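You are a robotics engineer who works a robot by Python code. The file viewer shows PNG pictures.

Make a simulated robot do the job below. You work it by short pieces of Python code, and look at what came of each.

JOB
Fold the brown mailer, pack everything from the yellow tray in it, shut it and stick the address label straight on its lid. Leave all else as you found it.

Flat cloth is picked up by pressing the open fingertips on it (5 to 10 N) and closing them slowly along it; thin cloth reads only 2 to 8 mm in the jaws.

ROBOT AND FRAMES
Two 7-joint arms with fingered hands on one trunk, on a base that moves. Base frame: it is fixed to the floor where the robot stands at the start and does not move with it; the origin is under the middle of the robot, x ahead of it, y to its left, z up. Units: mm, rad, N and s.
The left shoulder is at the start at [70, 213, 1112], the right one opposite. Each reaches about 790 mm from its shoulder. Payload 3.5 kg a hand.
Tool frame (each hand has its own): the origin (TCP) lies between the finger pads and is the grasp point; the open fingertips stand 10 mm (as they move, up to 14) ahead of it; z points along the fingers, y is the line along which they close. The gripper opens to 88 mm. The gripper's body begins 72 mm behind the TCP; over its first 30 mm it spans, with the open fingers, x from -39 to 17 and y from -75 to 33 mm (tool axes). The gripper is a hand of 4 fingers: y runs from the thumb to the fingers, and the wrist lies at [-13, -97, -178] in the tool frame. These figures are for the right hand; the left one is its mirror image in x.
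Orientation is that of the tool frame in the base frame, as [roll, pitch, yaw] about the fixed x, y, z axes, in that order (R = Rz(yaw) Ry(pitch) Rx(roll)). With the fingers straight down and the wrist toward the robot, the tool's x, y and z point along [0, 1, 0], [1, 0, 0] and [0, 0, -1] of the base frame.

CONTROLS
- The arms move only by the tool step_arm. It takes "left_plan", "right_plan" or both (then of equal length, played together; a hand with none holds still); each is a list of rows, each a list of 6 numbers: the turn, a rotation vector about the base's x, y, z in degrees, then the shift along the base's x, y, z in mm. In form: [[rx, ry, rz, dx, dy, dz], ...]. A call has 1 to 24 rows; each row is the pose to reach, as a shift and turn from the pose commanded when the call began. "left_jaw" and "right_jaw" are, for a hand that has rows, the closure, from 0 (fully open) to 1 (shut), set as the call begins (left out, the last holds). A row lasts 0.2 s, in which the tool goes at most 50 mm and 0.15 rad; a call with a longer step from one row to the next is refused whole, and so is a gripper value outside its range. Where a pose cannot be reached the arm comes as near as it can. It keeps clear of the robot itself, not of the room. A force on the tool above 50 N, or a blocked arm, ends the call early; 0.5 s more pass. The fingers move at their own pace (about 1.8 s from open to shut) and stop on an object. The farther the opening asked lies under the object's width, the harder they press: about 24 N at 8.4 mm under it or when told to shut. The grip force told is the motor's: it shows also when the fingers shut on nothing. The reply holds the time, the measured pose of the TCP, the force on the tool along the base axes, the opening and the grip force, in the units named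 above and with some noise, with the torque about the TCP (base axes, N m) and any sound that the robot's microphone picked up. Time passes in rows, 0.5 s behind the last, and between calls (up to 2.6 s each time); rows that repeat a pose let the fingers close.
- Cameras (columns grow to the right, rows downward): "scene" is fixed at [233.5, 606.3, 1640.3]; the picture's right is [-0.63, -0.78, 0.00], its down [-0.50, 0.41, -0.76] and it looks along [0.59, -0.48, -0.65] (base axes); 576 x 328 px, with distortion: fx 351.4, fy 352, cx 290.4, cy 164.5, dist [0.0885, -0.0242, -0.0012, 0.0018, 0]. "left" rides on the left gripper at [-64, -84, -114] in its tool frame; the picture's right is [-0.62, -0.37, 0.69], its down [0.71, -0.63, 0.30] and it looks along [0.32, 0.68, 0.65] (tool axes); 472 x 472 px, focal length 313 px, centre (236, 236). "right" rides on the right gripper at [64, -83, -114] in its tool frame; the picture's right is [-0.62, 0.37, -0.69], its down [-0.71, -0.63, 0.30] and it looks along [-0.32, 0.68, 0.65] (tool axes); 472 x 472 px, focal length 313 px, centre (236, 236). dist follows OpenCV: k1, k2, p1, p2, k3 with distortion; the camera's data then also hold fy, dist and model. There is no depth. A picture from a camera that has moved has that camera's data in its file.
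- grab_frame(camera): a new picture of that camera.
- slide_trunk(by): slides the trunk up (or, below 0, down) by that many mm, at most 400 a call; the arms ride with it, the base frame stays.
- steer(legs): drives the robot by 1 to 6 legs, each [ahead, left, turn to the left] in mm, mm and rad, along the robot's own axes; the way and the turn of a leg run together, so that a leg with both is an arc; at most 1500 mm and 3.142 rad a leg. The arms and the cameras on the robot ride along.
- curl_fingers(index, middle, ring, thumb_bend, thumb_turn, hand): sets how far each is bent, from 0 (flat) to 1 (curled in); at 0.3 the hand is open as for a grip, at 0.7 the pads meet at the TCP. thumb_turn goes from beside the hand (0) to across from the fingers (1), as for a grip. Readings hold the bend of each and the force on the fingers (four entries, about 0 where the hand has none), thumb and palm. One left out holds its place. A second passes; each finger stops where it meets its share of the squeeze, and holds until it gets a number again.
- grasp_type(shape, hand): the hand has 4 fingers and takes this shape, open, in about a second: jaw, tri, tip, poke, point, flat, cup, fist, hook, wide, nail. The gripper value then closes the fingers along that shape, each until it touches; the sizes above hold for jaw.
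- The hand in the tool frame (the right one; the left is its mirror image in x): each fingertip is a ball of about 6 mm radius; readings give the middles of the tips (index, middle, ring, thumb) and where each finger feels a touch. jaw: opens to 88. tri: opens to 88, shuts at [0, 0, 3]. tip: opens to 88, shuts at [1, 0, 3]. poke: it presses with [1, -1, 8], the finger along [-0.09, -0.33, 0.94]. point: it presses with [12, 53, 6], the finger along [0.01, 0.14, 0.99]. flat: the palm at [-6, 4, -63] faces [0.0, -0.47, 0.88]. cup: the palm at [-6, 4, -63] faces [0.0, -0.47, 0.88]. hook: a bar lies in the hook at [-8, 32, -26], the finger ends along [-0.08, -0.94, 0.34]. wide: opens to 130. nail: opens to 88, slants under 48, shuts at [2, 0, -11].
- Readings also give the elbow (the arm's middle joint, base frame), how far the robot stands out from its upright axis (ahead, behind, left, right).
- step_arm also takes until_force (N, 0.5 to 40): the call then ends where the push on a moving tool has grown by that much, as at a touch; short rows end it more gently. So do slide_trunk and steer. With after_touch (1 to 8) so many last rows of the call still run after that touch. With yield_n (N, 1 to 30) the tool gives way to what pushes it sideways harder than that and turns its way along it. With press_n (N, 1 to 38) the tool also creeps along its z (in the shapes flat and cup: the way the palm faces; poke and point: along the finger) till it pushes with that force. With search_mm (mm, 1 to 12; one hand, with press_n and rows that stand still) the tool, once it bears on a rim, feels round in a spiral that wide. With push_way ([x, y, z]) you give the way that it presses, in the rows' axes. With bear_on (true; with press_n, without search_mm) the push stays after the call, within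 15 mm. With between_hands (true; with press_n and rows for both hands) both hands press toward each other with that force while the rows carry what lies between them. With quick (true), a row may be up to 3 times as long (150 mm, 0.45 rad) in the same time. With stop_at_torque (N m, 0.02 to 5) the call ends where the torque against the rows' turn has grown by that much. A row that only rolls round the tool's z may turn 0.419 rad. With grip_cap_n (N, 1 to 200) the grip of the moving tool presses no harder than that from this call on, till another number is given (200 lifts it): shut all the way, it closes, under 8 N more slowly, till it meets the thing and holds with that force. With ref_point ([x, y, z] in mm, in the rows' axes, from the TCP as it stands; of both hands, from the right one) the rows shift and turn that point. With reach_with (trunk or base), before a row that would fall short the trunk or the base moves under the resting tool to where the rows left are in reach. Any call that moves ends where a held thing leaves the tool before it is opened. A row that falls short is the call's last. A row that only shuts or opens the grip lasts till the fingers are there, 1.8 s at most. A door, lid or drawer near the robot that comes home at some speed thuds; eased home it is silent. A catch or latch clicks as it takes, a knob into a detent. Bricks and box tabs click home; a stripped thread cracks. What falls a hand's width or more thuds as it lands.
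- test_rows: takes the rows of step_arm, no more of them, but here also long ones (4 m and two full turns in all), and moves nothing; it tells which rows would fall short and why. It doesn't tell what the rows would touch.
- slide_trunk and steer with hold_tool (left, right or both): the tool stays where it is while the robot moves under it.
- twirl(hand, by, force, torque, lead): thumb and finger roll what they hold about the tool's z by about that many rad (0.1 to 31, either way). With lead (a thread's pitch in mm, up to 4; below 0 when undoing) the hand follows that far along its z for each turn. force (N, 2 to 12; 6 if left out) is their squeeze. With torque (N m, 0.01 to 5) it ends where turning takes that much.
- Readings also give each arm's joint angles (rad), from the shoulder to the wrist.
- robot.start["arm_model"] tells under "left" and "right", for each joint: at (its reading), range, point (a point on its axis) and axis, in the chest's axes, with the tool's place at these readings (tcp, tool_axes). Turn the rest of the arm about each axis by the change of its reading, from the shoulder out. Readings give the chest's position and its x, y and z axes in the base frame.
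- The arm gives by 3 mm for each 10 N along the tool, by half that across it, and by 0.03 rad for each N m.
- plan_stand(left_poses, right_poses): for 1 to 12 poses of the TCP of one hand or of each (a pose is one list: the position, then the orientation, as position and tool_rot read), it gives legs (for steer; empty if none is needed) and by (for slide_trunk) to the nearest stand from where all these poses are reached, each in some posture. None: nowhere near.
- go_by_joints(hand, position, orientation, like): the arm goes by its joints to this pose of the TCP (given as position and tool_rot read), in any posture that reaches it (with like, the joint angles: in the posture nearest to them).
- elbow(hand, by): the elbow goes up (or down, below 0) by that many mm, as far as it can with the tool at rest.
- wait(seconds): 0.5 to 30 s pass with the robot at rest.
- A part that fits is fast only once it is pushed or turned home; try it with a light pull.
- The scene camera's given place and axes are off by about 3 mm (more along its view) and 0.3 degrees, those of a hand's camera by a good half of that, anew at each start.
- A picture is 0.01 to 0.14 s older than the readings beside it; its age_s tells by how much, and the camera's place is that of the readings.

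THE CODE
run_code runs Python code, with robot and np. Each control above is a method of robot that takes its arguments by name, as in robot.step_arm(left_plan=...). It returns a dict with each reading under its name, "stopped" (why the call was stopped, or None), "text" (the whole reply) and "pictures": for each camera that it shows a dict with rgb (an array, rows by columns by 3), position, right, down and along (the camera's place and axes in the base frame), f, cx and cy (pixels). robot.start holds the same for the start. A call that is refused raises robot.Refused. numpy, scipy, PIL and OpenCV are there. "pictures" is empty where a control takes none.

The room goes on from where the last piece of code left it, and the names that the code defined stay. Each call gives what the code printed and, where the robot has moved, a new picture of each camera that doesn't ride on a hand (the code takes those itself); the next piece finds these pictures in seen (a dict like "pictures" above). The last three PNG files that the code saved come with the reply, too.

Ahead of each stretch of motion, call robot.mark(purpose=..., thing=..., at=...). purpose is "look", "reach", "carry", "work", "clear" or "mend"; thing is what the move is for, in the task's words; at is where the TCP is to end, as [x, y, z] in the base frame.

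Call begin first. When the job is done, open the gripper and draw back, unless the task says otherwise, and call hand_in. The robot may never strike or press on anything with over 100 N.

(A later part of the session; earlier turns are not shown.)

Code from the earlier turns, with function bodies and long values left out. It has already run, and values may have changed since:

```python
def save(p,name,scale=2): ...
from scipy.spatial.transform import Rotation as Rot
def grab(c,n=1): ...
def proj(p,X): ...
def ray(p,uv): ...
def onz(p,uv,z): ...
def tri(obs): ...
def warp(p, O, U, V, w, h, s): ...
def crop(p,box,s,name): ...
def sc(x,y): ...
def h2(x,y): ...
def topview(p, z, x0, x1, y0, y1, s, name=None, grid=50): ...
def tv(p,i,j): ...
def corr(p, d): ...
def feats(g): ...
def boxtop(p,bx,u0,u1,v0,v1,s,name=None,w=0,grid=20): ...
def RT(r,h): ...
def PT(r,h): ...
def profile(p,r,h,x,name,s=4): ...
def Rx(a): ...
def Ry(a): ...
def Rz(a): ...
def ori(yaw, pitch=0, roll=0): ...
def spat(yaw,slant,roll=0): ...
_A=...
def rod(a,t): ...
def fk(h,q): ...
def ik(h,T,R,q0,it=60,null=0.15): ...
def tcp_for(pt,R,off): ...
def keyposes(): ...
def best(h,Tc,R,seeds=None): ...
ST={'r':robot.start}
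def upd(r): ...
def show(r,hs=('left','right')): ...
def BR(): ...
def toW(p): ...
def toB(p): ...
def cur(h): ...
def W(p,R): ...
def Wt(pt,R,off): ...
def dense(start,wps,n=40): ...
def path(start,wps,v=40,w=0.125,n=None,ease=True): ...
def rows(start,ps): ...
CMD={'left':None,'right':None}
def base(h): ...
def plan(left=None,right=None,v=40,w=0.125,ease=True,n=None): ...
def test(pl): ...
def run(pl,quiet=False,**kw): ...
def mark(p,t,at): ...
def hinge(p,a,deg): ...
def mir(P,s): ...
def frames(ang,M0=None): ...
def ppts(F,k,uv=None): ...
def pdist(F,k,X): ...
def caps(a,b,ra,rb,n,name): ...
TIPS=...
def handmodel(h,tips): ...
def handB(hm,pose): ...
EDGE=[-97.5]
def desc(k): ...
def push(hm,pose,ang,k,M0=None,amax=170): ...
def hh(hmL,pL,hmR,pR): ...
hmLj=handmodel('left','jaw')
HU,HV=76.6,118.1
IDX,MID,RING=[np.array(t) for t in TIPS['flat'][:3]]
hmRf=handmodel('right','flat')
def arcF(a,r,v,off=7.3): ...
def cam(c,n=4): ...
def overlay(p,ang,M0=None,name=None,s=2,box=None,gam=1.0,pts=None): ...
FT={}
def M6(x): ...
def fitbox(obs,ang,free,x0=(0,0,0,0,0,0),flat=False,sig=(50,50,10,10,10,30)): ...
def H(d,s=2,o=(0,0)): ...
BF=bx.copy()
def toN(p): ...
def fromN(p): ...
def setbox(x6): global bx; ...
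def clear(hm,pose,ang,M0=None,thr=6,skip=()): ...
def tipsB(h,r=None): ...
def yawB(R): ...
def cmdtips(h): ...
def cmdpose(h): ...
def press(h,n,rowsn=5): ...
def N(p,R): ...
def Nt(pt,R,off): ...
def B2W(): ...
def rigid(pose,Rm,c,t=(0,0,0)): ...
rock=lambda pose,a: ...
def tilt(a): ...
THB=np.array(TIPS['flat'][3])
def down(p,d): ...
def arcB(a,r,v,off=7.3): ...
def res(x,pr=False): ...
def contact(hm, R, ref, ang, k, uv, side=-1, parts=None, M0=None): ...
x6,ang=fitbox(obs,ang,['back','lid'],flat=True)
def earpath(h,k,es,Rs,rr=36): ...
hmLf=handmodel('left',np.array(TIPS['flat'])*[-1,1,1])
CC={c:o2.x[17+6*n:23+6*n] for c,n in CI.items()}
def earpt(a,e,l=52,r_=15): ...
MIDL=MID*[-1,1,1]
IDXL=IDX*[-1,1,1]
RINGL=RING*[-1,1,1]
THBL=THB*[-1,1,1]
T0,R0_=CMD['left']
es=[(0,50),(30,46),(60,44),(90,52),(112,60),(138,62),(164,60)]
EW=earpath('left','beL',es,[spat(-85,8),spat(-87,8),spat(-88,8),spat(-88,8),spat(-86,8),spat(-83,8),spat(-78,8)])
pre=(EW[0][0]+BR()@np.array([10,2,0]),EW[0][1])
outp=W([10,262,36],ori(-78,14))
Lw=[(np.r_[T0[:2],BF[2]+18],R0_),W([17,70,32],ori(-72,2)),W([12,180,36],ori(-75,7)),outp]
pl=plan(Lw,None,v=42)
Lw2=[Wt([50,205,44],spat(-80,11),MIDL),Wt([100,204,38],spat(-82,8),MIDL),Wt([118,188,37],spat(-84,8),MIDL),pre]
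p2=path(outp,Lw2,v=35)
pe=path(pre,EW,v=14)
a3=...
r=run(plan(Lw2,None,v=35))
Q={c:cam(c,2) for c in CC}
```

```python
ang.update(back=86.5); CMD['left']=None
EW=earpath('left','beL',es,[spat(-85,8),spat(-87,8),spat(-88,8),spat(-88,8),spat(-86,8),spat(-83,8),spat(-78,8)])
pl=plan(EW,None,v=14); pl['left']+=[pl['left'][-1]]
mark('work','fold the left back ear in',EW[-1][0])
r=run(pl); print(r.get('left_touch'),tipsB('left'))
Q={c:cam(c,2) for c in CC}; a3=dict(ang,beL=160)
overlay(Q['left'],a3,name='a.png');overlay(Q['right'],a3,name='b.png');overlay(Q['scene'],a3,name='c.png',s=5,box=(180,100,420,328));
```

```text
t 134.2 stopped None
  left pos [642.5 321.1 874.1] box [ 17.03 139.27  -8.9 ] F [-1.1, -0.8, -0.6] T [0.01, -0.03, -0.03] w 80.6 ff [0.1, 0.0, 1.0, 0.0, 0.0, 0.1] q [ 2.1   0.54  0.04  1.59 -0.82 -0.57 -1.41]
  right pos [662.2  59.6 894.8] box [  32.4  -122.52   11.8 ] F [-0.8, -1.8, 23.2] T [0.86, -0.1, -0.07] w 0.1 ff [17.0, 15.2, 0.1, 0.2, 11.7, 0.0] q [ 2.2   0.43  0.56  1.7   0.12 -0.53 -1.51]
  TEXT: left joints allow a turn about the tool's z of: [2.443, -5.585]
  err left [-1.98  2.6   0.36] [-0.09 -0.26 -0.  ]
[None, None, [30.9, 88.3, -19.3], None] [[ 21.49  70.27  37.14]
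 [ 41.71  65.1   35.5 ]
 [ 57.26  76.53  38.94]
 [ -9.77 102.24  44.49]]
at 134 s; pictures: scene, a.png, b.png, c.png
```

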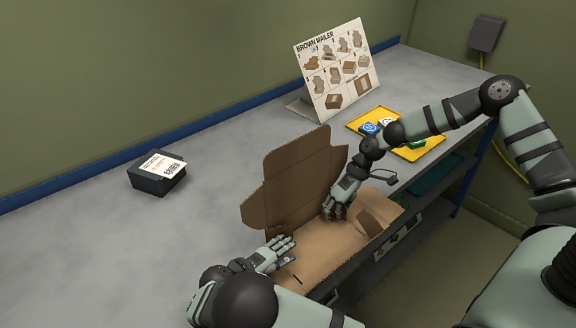

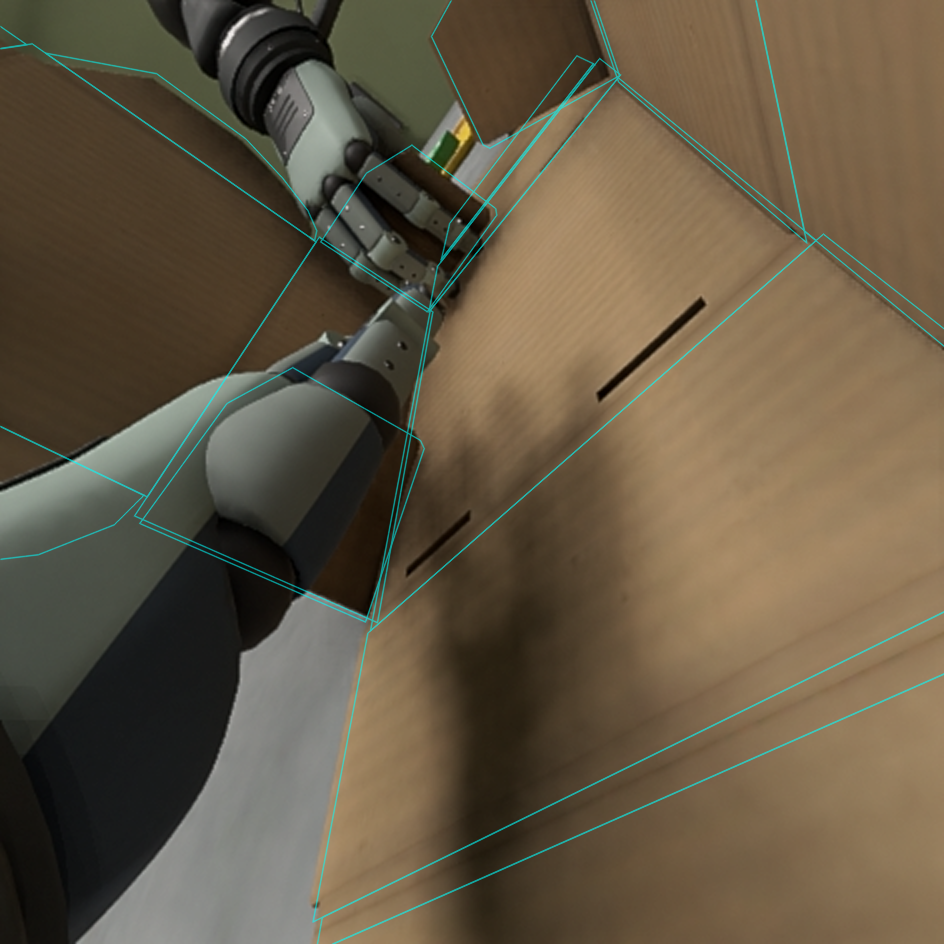

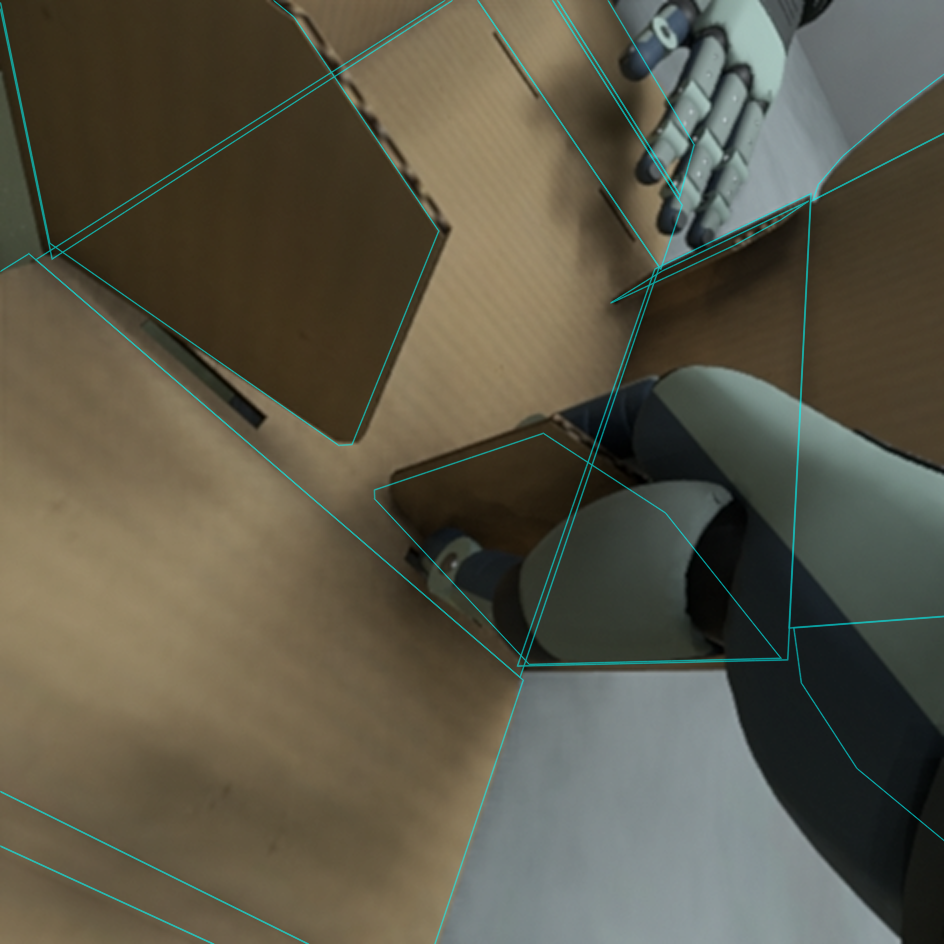

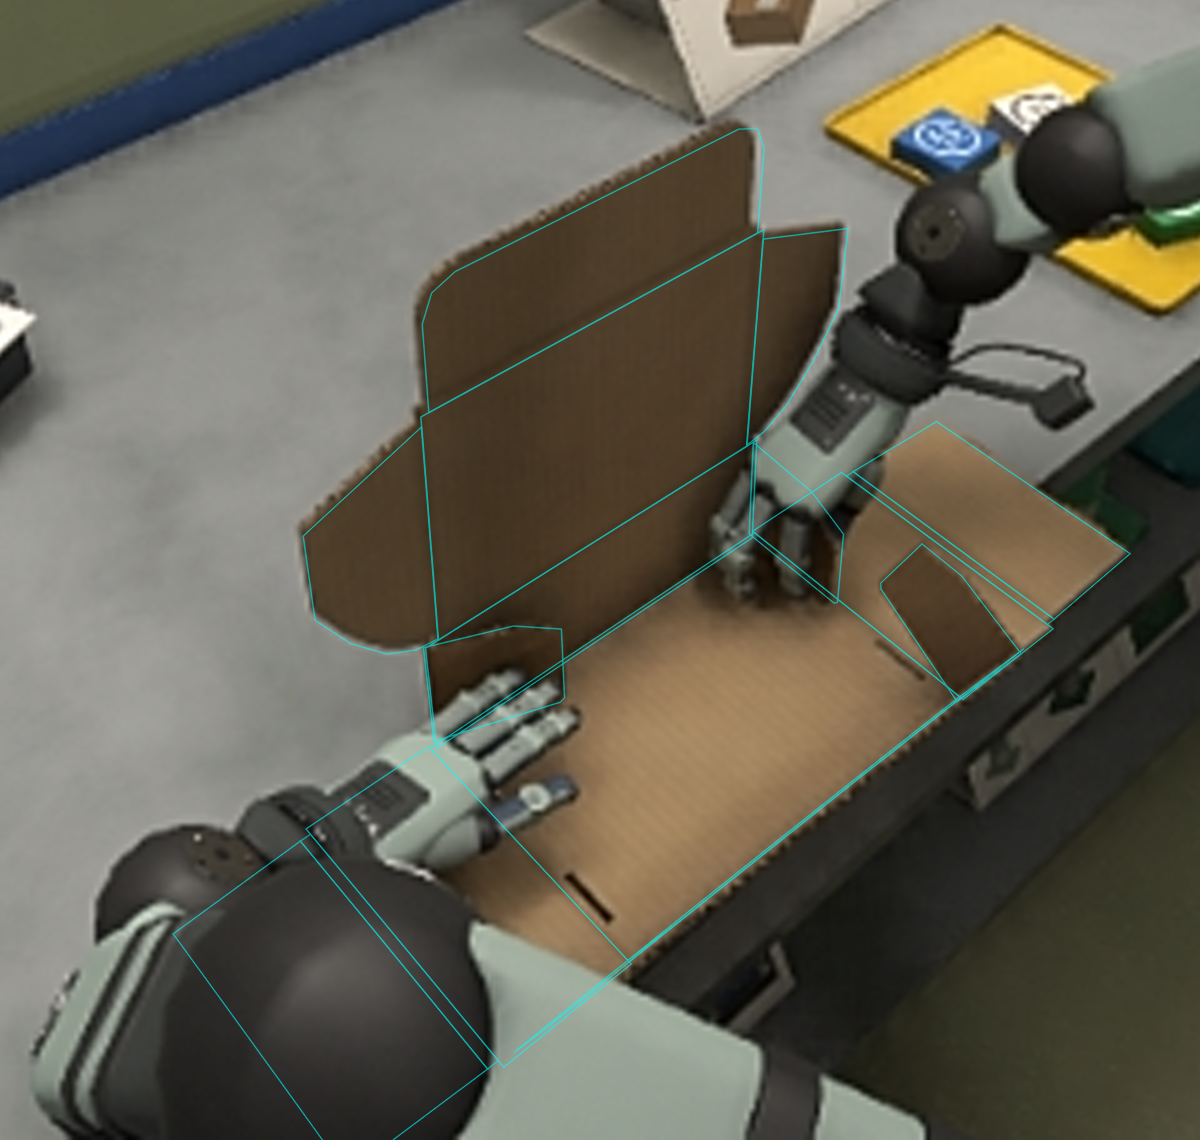

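```python
ang['beL']=91
def earpath2(h,k,es,Rs,rr):
    hm=hmRf if h=='right' else hmLf; s=1 if h=='left' else -1; ref=MID*[-s,1,1]; out=[]; wall='back' if k[0]=='b' else 'front'
    for (e,l,wa),R_ in zip(es,Rs):
        a=dict(ang); a[k]=e; a[wall]=wa; uu=(HU+rr)*(1 if k[0]=='b' else -1)
        out.append(contact(hm,R_,ref,a,k,(uu,s*(115+l))))
    return out
es=[(0,50,68),(30,46,76),(60,44,77),(90,52,77),(112,58,75),(138,58,69),(166,53,64)]
EF=earpath2('left','feL',es,[spat(-84,8),spat(-86,8),spat(-88,8),spat(-92,8),spat(-97,8),spat(-104,8),spat(-110,8)],26)
pre=(EF[0][0]+BR()@np.array([-10,2,-1]),EF[0][1])
T0,R0_=base('left'); more=(T0+BR()@np.array([5,-1,0]),R0_)
Lw=[Wt([24,88,37],spat(-82,8),MIDL),Wt([14,150,40],spat(-85,8),MIDL),Wt([-34,200,36],spat(-86,8),MIDL),Wt([-100,204,28],spat(-85,8),MIDL),Wt([-122,188,22],spat(-84,8),MIDL),pre]
pa=[more]+path(more,Lw,v=35)
for p in pa[3:]: print(toB(p[0]+p[1]@MIDL).round(),clear(hmLf,p,ang,thr=10))
pe=path(pre,EF,v=14); a3=dict(ang)
for p,(e,l,wa) in zip(EF,es):
    a3,who=push(hmLf,p,dict(ang,front=wa,feL=max(e-5,0)),'feL'); print(toB(p[0]+p[1]@MIDL).round(),a3.get('feL'),who,clear(hmLf,p,a3,thr=6,skip=('feL',)))
t=test({'left':pa+pe})
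```

```text
[ 17. 135.  40.] []
[  7. 166.  40.] []
[-14. 190.  38.] []
[-44. 201.  35.] []
[-76. 203.  32.] []
[-107.  203.   27.] []
[-122.  180.   19.] []
[-119.  167.   13.] ['feL:ring 9@(-104,190)']
[-109.  165.   14.] 1 feL:ring@(-101,188) []
[-75. 163.  26.] 31 feL:ring@(-99,177) []
[-50. 145.  32.] 61 feL:ring@(-99,177) []
[-32. 122.  36.] 91 feL:middle@(-103,167) []
[-29. 100.  38.] 113 feL:middle@(-103,173) []
[-43.  79.  39.] 139 feL:index@(-110,153) []
[-62.  68.  35.] 167 feL:index@(-110,151) []
25 rows: every row is in reach
left fingertips at the last pose, as now bent (base frame): [[548.0, 265.0, 918.0], [563.0, 250.0, 916.0], [583.0, 251.0, 919.0], [538.0, 309.0, 926.0]]
at 134 s; pictures: scene
```

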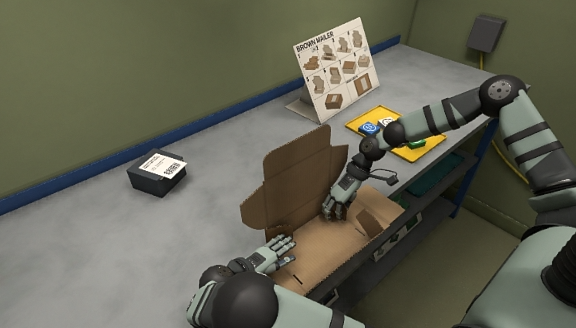

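```python
mark('reach','left front ear',pre[0])
r=run({'left':pa},quiet=True); Qa=cam('scene',2)
mark('work','fold the left front ear in',EF[-1][0])
r=run({'left':pe+[pe[-1]]}); print(r.get('left_touch'),tipsB('left'))
Q={c:cam(c,2) for c in CC}; a3=dict(ang,feL=162,front=63)
overlay(Q['left'],a3,name='a.png');overlay(Q['right'],a3,name='b.png');overlay(Q['scene'],a3,name='c.png',s=5,box=(180,100,420,328));
```

```text
t 140.6 stopped None
  left pos [580.3 325.1 873.9] box [-45.09 144.3   -9.1 ] F [0.1, 0.3, 0.5] T [-0.04, 0.03, 0.01] w 0.0 ff [1.0, 0.0, 0.0, 0.0, 0.0, 0.1] q [ 2.02  0.48  0.04  1.45 -1.02 -1.04 -1.53]
  right pos [662.4  59.7 894.9] box [  32.6  -122.43   11.9 ] F [-2.3, -1.7, 23.8] T [0.88, -0.11, -0.07] w 0.1 ff [17.2, 15.3, 0.0, 0.1, 11.3, 0.0] q [ 2.2   0.43  0.56  1.7   0.12 -0.53 -1.51]
  TEXT: left joints allow a turn about the tool's z of: [1.745, -5.934]
  err left [-0.9   0.31  2.12] [-0.34 -0.   -0.03]
[[-12.5, 85.9, -20.1], None, None, None] [[-76.89  82.46  38.71]
 [-63.87  67.95  37.02]
 [-42.55  68.62  38.6 ]
 [-87.29 127.24  44.45]]
at 141 s; pictures: scene, a.png, b.png, c.png
```

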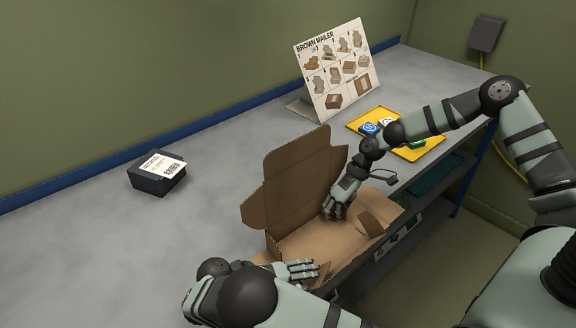

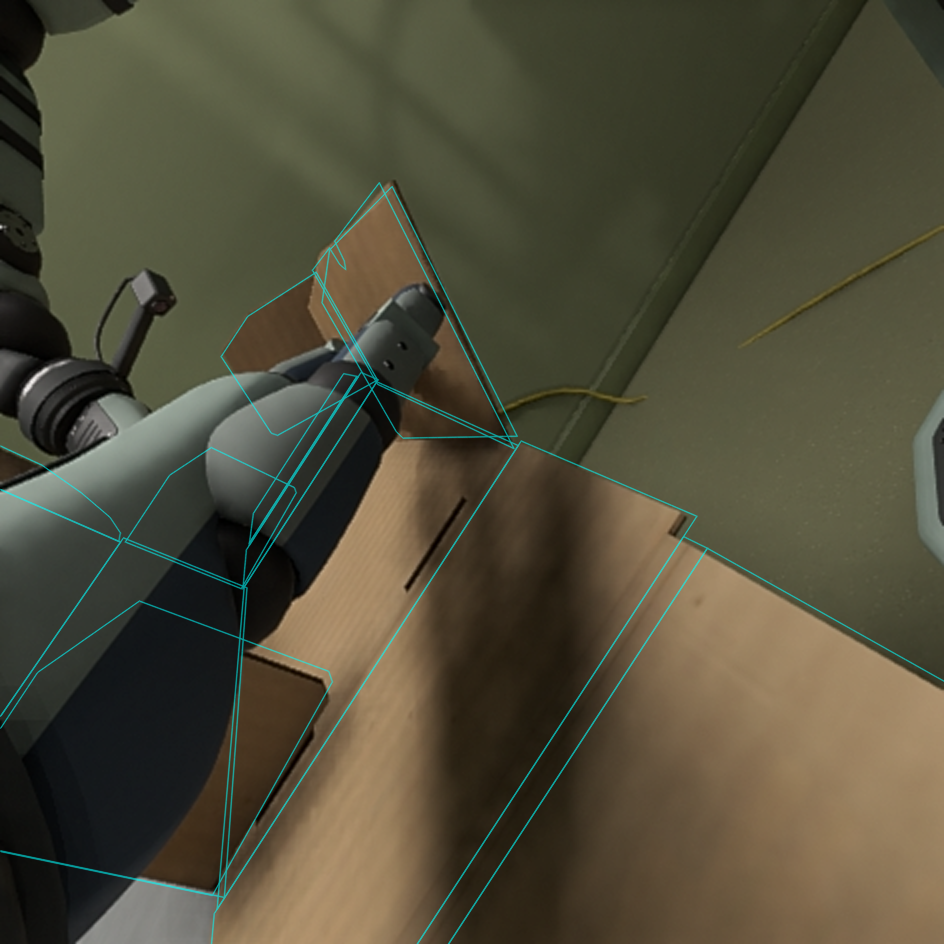

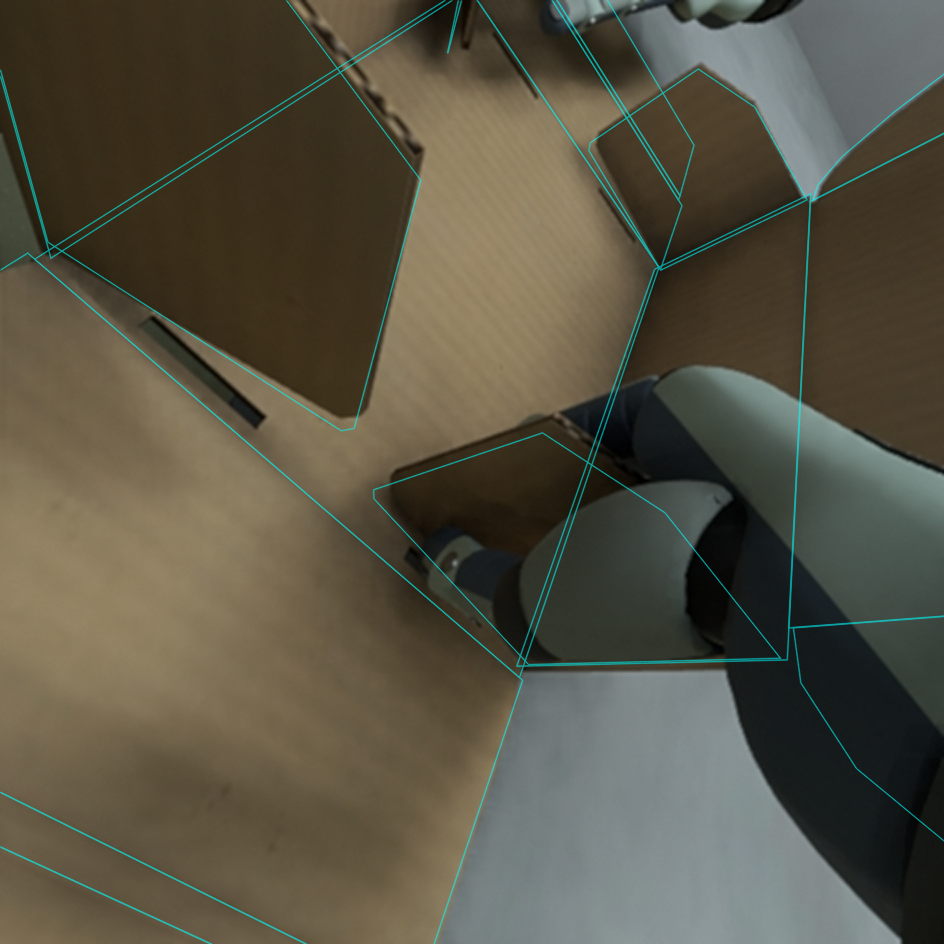

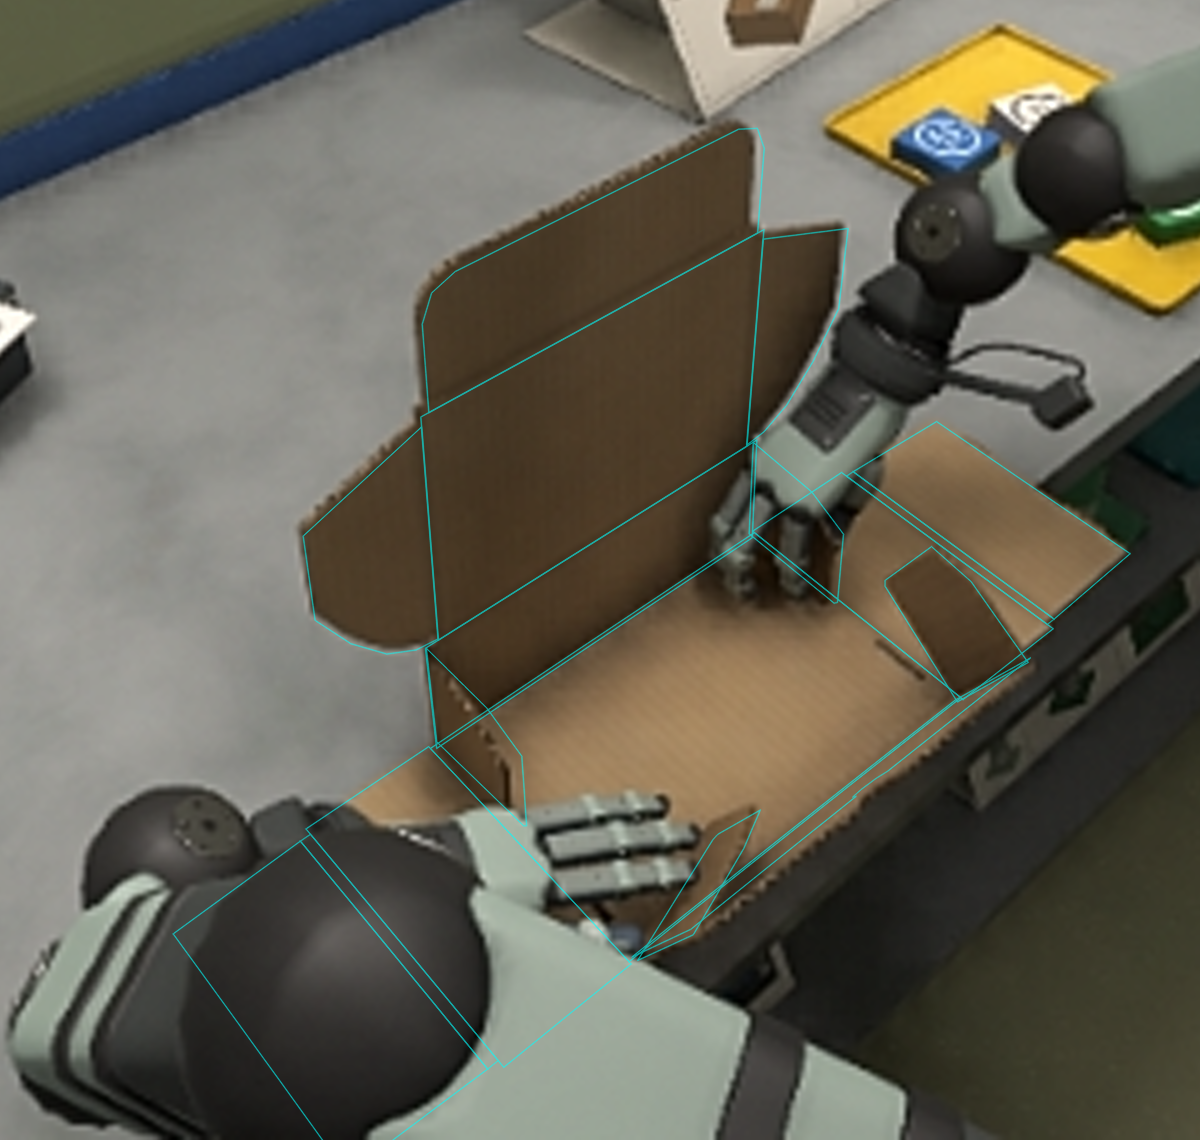

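```python
import inspect
print(FT)
Sx=cam('scene'); Lx=cam('left'); Rx=cam('right')
a=dict(ang); a['front']=62; a['feL']=160; a['beL']=86
overlay(Sx,a,None,'s.png',5,(180,100,420,328)); overlay(Lx,a,None,'l.png',2); overlay(Rx,a,None,'r.png',2)
```

```text
{'sL1': ('base', 40.4, 111.5), 'sL2': ('base', -40.4, 111.5), 'cBL': ('base', 78.5, 115.4), 'cFL': ('base', -78.5, 115.4), 'dL': ('lid', 153.3, 107.7), 'dcL': ('dustL', 269.5, 173.3), 'dmL': ('dustL', 215.5, 173.3), 'iBL': ('inL', 70.8, 272), 'iFL': ('inL', -70.8, 272), 'wL': ('front', -152.3, 115), 'nL': ('front', -152.3, 11), 'fe1L': ('feL', -134, 187), 'fe2L': ('feL', -146.5, 162), 'fe0L': ('feL', -80, 186.5), 'be1L': ('beL', 134, 187), 'be2L': ('beL', 146.5, 162), 'be0L': ('beL', 80, 186.5), 'lcL': ('lid', 300.5, 105), 'oBL': ('outL', 78, 193.6), 'oFL': ('outL', -78, 193.6), 'btL': ('back', 151, 115), 'tkL': ('tuck', 365, 96.5), 'sR1': ('base', 40.4, -111.5), 'sR2': ('base', -40.4, -111.5), 'cBR': ('base', 78.5, -115.4), 'cFR': ('base', -78.5, -115.4), 'dR': ('lid', 153.3, -107.7), 'dcR': ('dustR', 269.5, -173.3), 'dmR': ('dustR', 215.5, -173.3), 'iBR': ('inR', 70.8, -272), 'iFR': ('inR', -70.8, -272), 'wR': ('front', -152.3, -115), 'nR': ('front', -152.3, -11), 'fe1R': ('feR', -134, -187), 'fe2R': ('feR', -146.5, -162), 'fe0R': ('feR', -80, -186.5), 'be1R': ('beR', 134, -187), 'be2R': ('beR', 146.5, -162), 'be0R': ('beR', 80, -186.5), 'lcR': ('lid', 300.5, -105), 'oBR': ('outR', 78, -193.6), 'oFR': ('outR', -78, -193.6), 'btR': ('back', 151, -115), 'tkR': ('tuck', 365, -96.5)}
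at 141 s; pictures: s.png, l.png, r.png
```

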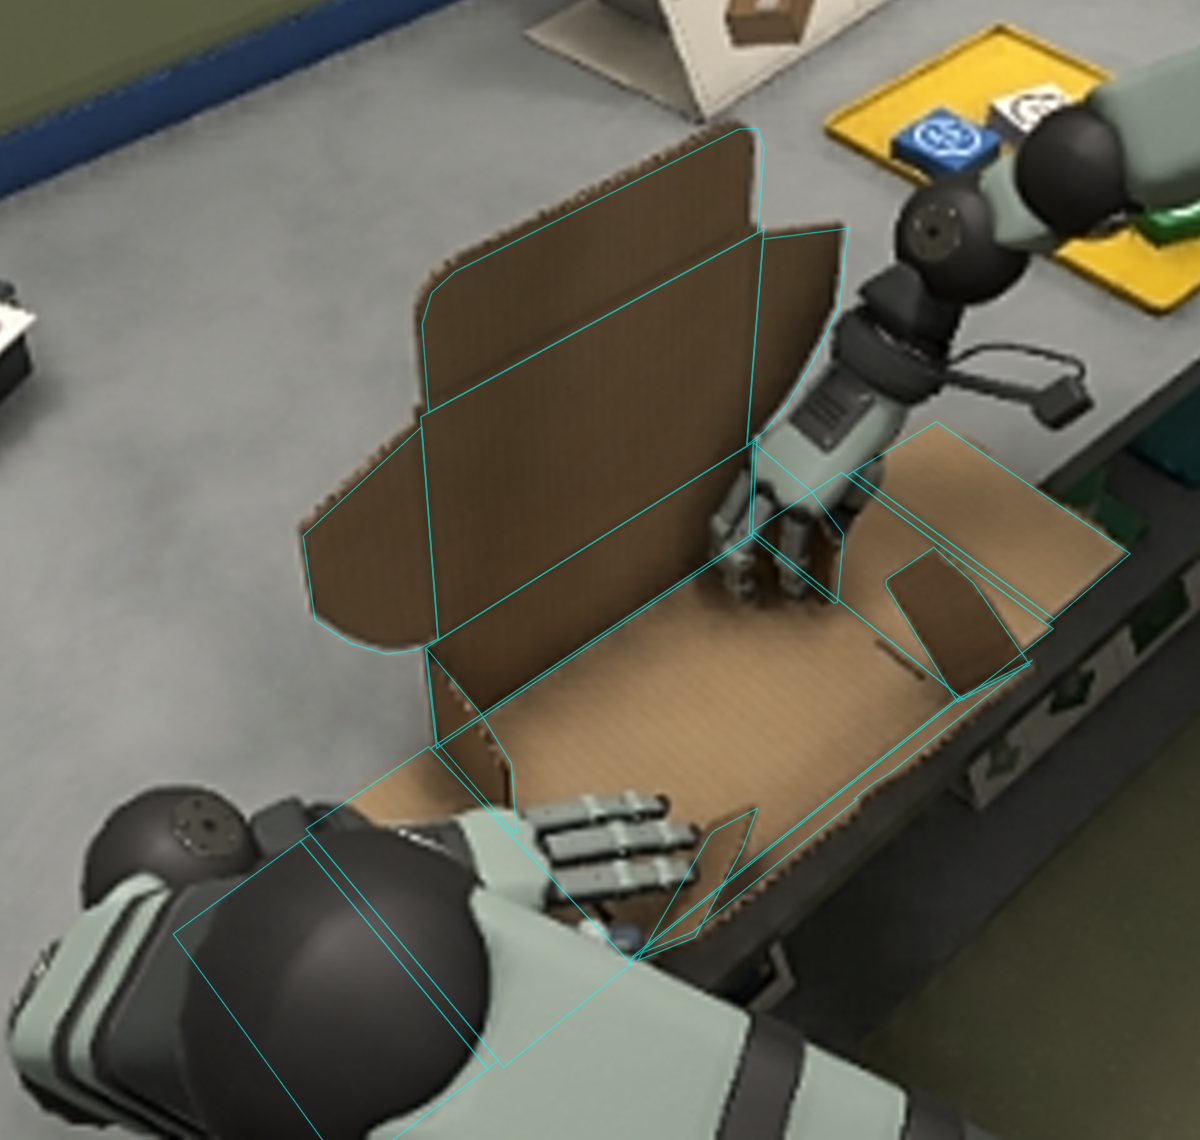

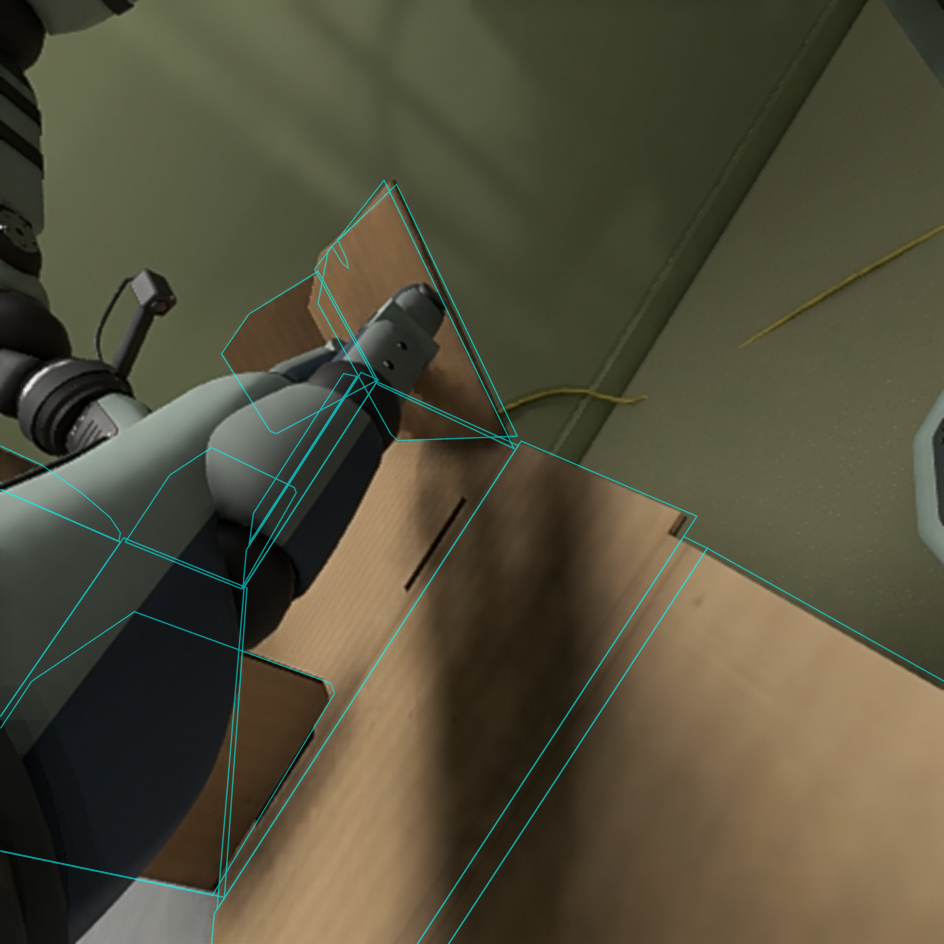

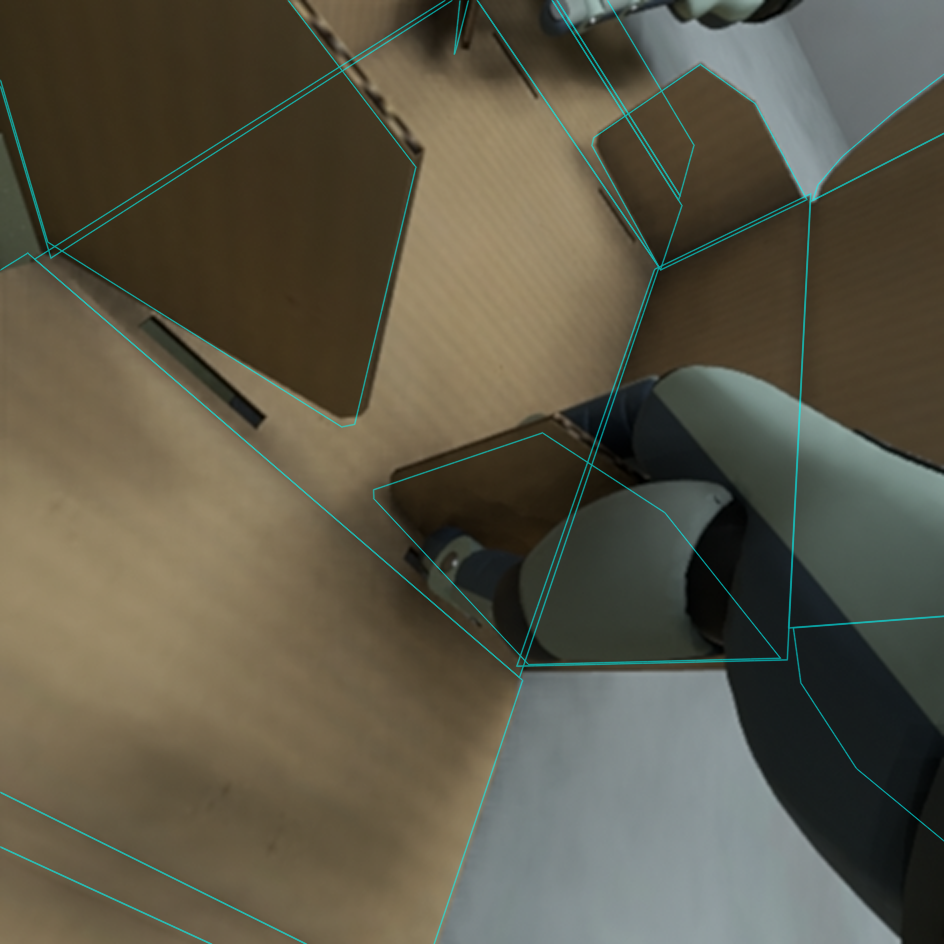

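```python
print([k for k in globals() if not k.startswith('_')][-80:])
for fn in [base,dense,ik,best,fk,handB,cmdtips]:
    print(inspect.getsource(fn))
print(TIPS, EDGE)
def toBp(p): return toB(p[0]),BR().T@p[1]
print(toB(CMD['left'][0]))
try:
    for p in pl['left']: print((toB(p[0])+ (BR().T@p[1])@MIDL).round(1), Rot.from_matrix(BR().T@p[1]@spat(0,0).T).as_euler('xyz',degrees=True).round(1))
except Exception as e: print(e)
```

```text
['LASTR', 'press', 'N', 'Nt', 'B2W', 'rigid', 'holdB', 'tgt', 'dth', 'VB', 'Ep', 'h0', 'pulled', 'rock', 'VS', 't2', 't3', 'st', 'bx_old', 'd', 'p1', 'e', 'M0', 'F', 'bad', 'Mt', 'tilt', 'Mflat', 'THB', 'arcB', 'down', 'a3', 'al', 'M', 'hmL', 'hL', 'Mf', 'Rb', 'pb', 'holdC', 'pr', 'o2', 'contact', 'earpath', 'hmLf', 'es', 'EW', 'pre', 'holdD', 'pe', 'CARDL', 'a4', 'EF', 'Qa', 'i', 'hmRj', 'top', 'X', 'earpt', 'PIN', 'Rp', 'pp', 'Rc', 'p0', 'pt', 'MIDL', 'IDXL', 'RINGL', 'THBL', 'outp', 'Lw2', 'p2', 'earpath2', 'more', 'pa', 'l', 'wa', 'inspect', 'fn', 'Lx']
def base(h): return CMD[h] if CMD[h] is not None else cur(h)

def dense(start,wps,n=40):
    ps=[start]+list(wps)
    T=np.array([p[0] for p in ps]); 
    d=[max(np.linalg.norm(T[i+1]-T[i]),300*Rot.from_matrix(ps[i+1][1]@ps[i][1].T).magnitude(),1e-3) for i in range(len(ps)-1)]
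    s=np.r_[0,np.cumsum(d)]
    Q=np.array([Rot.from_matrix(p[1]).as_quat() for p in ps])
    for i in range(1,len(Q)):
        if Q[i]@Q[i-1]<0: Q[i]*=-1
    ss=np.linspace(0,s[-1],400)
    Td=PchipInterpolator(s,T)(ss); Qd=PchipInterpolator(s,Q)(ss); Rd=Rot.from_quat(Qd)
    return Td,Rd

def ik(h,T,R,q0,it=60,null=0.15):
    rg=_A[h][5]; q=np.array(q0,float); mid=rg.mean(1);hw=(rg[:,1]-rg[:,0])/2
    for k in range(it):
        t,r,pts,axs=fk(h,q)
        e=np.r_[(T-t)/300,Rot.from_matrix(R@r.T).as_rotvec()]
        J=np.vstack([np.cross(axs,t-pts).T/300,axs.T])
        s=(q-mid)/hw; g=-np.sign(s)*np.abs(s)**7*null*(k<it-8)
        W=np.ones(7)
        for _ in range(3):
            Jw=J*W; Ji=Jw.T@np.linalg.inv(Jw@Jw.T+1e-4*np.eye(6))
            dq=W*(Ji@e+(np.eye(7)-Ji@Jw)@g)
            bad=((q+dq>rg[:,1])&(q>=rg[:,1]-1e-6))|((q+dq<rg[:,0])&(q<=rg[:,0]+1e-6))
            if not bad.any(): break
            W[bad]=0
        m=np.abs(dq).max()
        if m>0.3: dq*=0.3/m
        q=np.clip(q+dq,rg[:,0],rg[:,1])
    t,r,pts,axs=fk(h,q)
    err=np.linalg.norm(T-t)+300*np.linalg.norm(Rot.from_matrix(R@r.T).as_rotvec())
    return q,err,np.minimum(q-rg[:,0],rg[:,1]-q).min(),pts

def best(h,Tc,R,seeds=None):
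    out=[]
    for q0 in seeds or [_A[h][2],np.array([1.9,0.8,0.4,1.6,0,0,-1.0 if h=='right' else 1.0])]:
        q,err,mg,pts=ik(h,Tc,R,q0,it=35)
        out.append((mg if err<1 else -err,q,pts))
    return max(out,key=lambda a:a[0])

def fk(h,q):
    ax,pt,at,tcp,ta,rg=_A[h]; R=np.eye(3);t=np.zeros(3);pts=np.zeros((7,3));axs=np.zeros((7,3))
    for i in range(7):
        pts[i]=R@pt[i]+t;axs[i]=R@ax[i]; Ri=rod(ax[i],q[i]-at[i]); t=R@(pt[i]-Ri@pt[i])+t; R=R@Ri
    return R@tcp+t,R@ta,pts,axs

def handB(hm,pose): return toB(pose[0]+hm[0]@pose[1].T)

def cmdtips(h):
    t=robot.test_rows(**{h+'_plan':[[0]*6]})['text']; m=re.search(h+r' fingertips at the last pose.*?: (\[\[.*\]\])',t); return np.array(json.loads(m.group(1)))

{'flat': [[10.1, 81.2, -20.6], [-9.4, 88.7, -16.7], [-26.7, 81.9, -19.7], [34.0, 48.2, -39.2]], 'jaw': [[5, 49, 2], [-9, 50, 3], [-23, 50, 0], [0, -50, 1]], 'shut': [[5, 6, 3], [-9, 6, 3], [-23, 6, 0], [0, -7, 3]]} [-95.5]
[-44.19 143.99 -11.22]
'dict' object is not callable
at 141 s; pictures: none, as the robot has not moved
```

```python
Rx=lambda a: Rot.from_euler('x',a,degrees=True).as_matrix()
print(Rz(30),Rx(30))
for p in pl['left']: print((toB(p[0])+ (BR().T@p[1])@MIDL).round(1), Rot.from_matrix(BR().T@p[1]@spat(0,0).T).as_euler('xyz',degrees=True).round(1))
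print(es); print([ (toB(p[0])+ (BR().T@p[1])@MIDL).round(1).tolist() for p in EF]); print(MIDL,IDXL,RINGL,THBL)
print(_A['left'][5])
r=ST['r']; print(list(r.keys()))
```

```text
[[ 0.87 -0.5   0.  ]
 [ 0.5   0.87  0.  ]
 [ 0.    0.    1.  ]] [[ 1.    0.    0.  ]
 [ 0.    0.87 -0.5 ]
 [ 0.    0.5   0.87]]
[110.7 164.9  32.5] [  0.   8. -85.]
[ 96.9 165.2  33.8] [ -0.1   8.  -85.5]
[ 82.1 165.2  34.5] [ -0.    8.  -86.5]
[ 67.9 164.   35.3] [  0.    8.  -87.3]
[ 56.4 156.2  36. ] [  0.    8.  -87.8]
[ 46.7 146.7  36.6] [  0.   8. -88.]
[ 37.4 137.1  37.2] [  0.   8. -88.]
[ 29.4 126.4  37.7] [  0.   8. -88.]
[ 23.4 114.8  38. ] [  0.    8.  -87.7]
[ 20.5 102.6  38.2] [  0.    8.  -86.4]
[22.9 89.7 38.1] [  0.    8.  -84.9]
[28.2 77.3 37.8] [  0.    8.  -82.9]
[38.  66.4 37.2] [  0.    8.  -79.8]
[44.3 62.7 36.8] [ -0.   8. -78.]
[44.3 62.7 36.8] [ -0.   8. -78.]
[(0, 50, 68), (30, 46, 76), (60, 44, 77), (90, 52, 77), (112, 58, 75), (138, 58, 69), (166, 53, 64)]
[[-108.8, 165.0, 13.8], [-74.6, 163.2, 26.0], [-49.6, 144.6, 31.6], [-31.9, 122.3, 35.7], [-28.8, 100.1, 38.4], [-43.0, 78.6, 39.5], [-61.9, 67.8, 34.8]]
[  9.4  88.7 -16.7] [-10.1  81.2 -20.6] [ 26.7  81.9 -19.7] [-34.   48.2 -39.2]
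[[-1.15  2.97]
 [-0.4   2.57]
 [-2.57  2.57]
 [ 0.03  2.51]
 [-1.47  1.47]
 [-2.01  2.01]
 [-3.    3.  ]]
['stopped', 'text', 'clock', 'left_position', 'left_tool_rot', 'left_ft_force', 'left_wrist_torque', 'left_gripper_width', 'left_grasp_force', 'left_shape', 'left_bend', 'left_finger forces', 'left_fingertips', 'left_touch', 'left_joint angles', 'left_elbow', 'right_position', 'right_tool_rot', 'right_ft_force', 'right_still pressing with', 'right_wrist_torque', 'right_gripper_width', 'right_grasp_force', 'right_shape', 'right_bend', 'right_finger forces', 'right_fingertips', 'right_touch', 'right_joint angles', 'right_elbow', "left joints allow a turn about the tool's z of", 'trunk travel left (down, up)', 'robot x, y, heading', 'stands out', 'chest position', 'chest axes', 'pictures']
at 141 s; pictures: none, as the robot has not moved
```

```python
for p in EF: print(Rot.from_matrix(BR().T@p[1]@spat(0,0).T).as_euler('xyz',degrees=True).round(1))
a=dict(ang); a.update(front=62,feL=86,beL=86)
WP=[Wt([-45,80,39],spat(-103,8),MIDL),Wt([-32,101,39],spat(-97,8),MIDL),Wt([-37,124,38],spat(-92,8),MIDL),Wt([-58,141,38],spat(-88,8),MIDL),
    Wt([-105,142,40],spat(-84,6),MIDL),Wt([-140,122,42],spat(-82,4),MIDL),Wt(arcF(58,54,96,9),spat(-80,2),RINGL),Wt(arcF(72,54,94),spat(-80,2),RINGL),Wt(arcF(87,54,94),spat(-80,2),RINGL)]
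pl=plan(left=WP,v=17,w=0.08)
for p in pl['left']:
    print(toB(p[0]+p[1]@MIDL).round(0),clear(hmLf,p,a,thr=5))
test(pl)
```

```text
[  0.   8. -84.]
[  0.   8. -86.]
[  0.   8. -88.]
[  0.   8. -92.]
[  0.   8. -97.]
[   0.    8. -104.]
[   0.    8. -110.]
[-56.  71.  37.] ['feL:middle1 -9@(-106,171)']
[-46.  79.  39.] ['feL:middle1 -9@(-104,176)']
[-35.  93.  39.] ['feL:middle -8@(-97,177)']
[-32. 109.  39.] ['feL:middle -7@(-93,176)']
[-36. 123.  38.] ['feL:middle -3@(-92,169)']
[-45. 134.  38.] []
[-57. 141.  38.] []
[-71. 142.  38.] []
[-86. 142.  39.] []
[-101.  142.   40.] []
[-116.  140.   40.] []
[-130.  134.   41.] []
[-140.  124.   42.] []
[-138.  109.   42.] []
[-134.   94.   41.] []
[-124.   84.   43.] ['front:ring -1@(-135,114)', 'feL:ring 0@(-136,107)']
[-109.   84.   51.] ['front:middle -3@(-145,114)', 'feL:ring -7@(-136,123)']
[-102.   84.   53.] ['front:middle -9@(-143,114)', 'feL:middle -9@(-143,115)']
18 rows: every row is in reach
left fingertips at the last pose, as now bent (base frame): [[503.0, 270.0, 936.0], [523.0, 265.0, 935.0], [540.0, 276.0, 936.0], [471.0, 304.0, 938.0]]
at 141 s; pictures: scene
```

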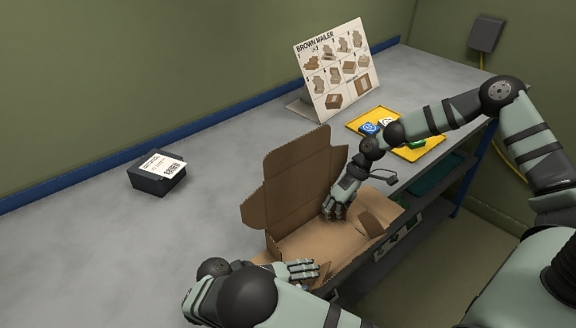

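```python
def jawtips(h,op):
    y=op/2+6; dz=4*np.sin(np.pi*op/88)*0.8
    t=np.array([[5,y-0.5,2.5+dz],[-9,y,3+dz],[-23,y,0+dz],[0,-y,2+dz]])
    return t*([-1,1,1] if h=='left' else 1)
def sidept(S_,th,psi,u,rho):
    s=1 if S_=='L' else -1; a={'out'+S_:th,'top'+S_:psi/2,'in'+S_:psi/2}; F=frames(a)
    return ppts(F,'in'+S_,(u,s*(199.6+rho)))[0]-F['in'+S_][:3,2]*8.6,a
def sidepose(h,th,psi,u,rho,yaw,pitch,op):
    S_='L' if h=='left' else 'R'; p,a=sidept(S_,th,psi,u,rho)
    return Wt(p,ori(yaw,pitch),jawtips(h,op)[1]),a
op=54; hmLs=handmodel('left',jawtips('left',op))
a0=dict(ang); a0.update(front=77,feL=88,beL=88)
spec=[(0,0,-48,58,-76,65),(20,0,-46,55,-76,65),(45,0,-42,53,-78,65),(68,4,-36,52,-80,65),(88,15,-30,50,-83,62),(90,50,-24,48,-87,47),(90,90,-20,48,-90,26),(90,113,-18,48,-90,22)]
SW=[]
for th,psi,u,rho,yw,pt_ in spec:
    p,a=sidepose('left',th,psi,u,rho,yw,pt_,op); SW.append(p); aa=dict(a0); aa.update(a)
    print((th,psi),toB(p[0]+jawtips('left',op)@p[1].T)[[1,3]].round(0).tolist(),clear(hmLs,p,aa,thr=8))
tj=jawtips('left',op)
hov=Wt([-112,258,-22],ori(-76,65),tj[1]); und=Wt([-62,258,-22],ori(-76,65),tj[1])
print(clear(hmLf,hov,a0,thr=25),clear(hmLj,hov,a0,thr=25),clear(hmLs,und,a0,thr=25))
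WP2=WP+[Wt(arcF(70,54,104,10),spat(-80,2),RINGL),Wt([-126,170,35],ori(-78,45),MIDL),hov]
pl=plan(left=WP2,v=25,w=0.1); 
for p in pl['left'][10:]: print(toB(p[0]+p[1]@MIDL).round(0),clear(hmLf,p,a0,thr=10))
test(pl)
pl=plan(left=WP2+[und]+SW,v=25,w=0.1); test(pl)
```

```text
(0, 0) [[-48.0, 258.0, -9.0], [-64.0, 283.0, -68.0]] ['inL:index -7@(-66,267)', 'bench:ring 3']
(20, 0) [[-46.0, 249.0, 39.0], [-62.0, 275.0, -21.0]] ['inL:middle -7@(-49,268)']
(45, 0) [[-42.0, 218.0, 89.0], [-57.0, 245.0, 29.0]] ['inL:middle -3@(-45,273)']
(68, 4) [[-36.0, 171.0, 122.0], [-50.0, 198.0, 62.0]] ['inL:index -2@(-50,251)']
(88, 15) [[-30.0, 116.0, 131.0], [-43.0, 147.0, 73.0]] ['inL:index -1@(-44,250)']
(90, 50) [[-24.0, 83.0, 116.0], [-35.0, 129.0, 69.0]] ['feL:thumb 4@(-135,171)', 'outL:thumb 3@(-35,188)', 'topL:thumb 5@(-35,184)', 'inL:index -0@(-38,248)']
(90, 90) [[-20.0, 66.0, 86.0], [-29.0, 126.0, 58.0]] ['feL:thumb 1@(-123,175)', 'outL:thumb 0@(-29,177)', 'topL:thumb 7@(-32,182)', 'inL:middle -0@(-20,248)']
(90, 113) [[-18.0, 66.0, 66.0], [-27.0, 128.0, 42.0]] ['feL:thumb 3@(-107,173)', 'outL:thumb 2@(-27,161)', 'inL:index -0@(-32,247)']
[] ['inL:ring 20@(-98,260)'] ['inL:middle -5@(-66,275)', 'bench:ring 17']
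[-128.   85.   40.] []
[-107.   84.   51.] ['front:ring -5@(-131,94)', 'feL:ring -3@(-135,110)']
[-119.   92.   47.] ['front:ring 8@(-130,102)', 'feL:ring 10@(-133,98)']
[-123.  115.   39.] []
[-124.  134.   36.] []
[-125.  153.   35.] []
[-126.  174.   35.] []
[-124.  198.   36.] []
[-120.  221.   36.] []
[-114.  245.   37.] []
[-111.  255.   38.] []
21 rows: left hand would fall short: row 20 (row 20: the arm would meet the robot's body; short by 5.0 mm and 0.017 rad; another posture of the arm reaches the last pose; with reach_with the robot looks for a place from which the rows are in reach)
left fingertips at the last pose, as now bent (base frame): [[492.0, 439.0, 916.0], [511.0, 436.0, 921.0], [528.0, 447.0, 917.0], [460.0, 463.0, 893.0]]
40 rows: left hand would fall short: row 12 (row 12: the arm would meet the robot's body; short by 7.0 mm and 0.035 rad; another posture of the arm reaches the last pose; with reach_with the robot looks for a place from which the rows are in reach)
left fingertips at the last pose, as now bent (base frame): [[590.0, 214.0, 992.0], [608.0, 205.0, 990.0], [627.0, 214.0, 991.0], [564.0, 252.0, 997.0]]
at 141 s; pictures: scene
```

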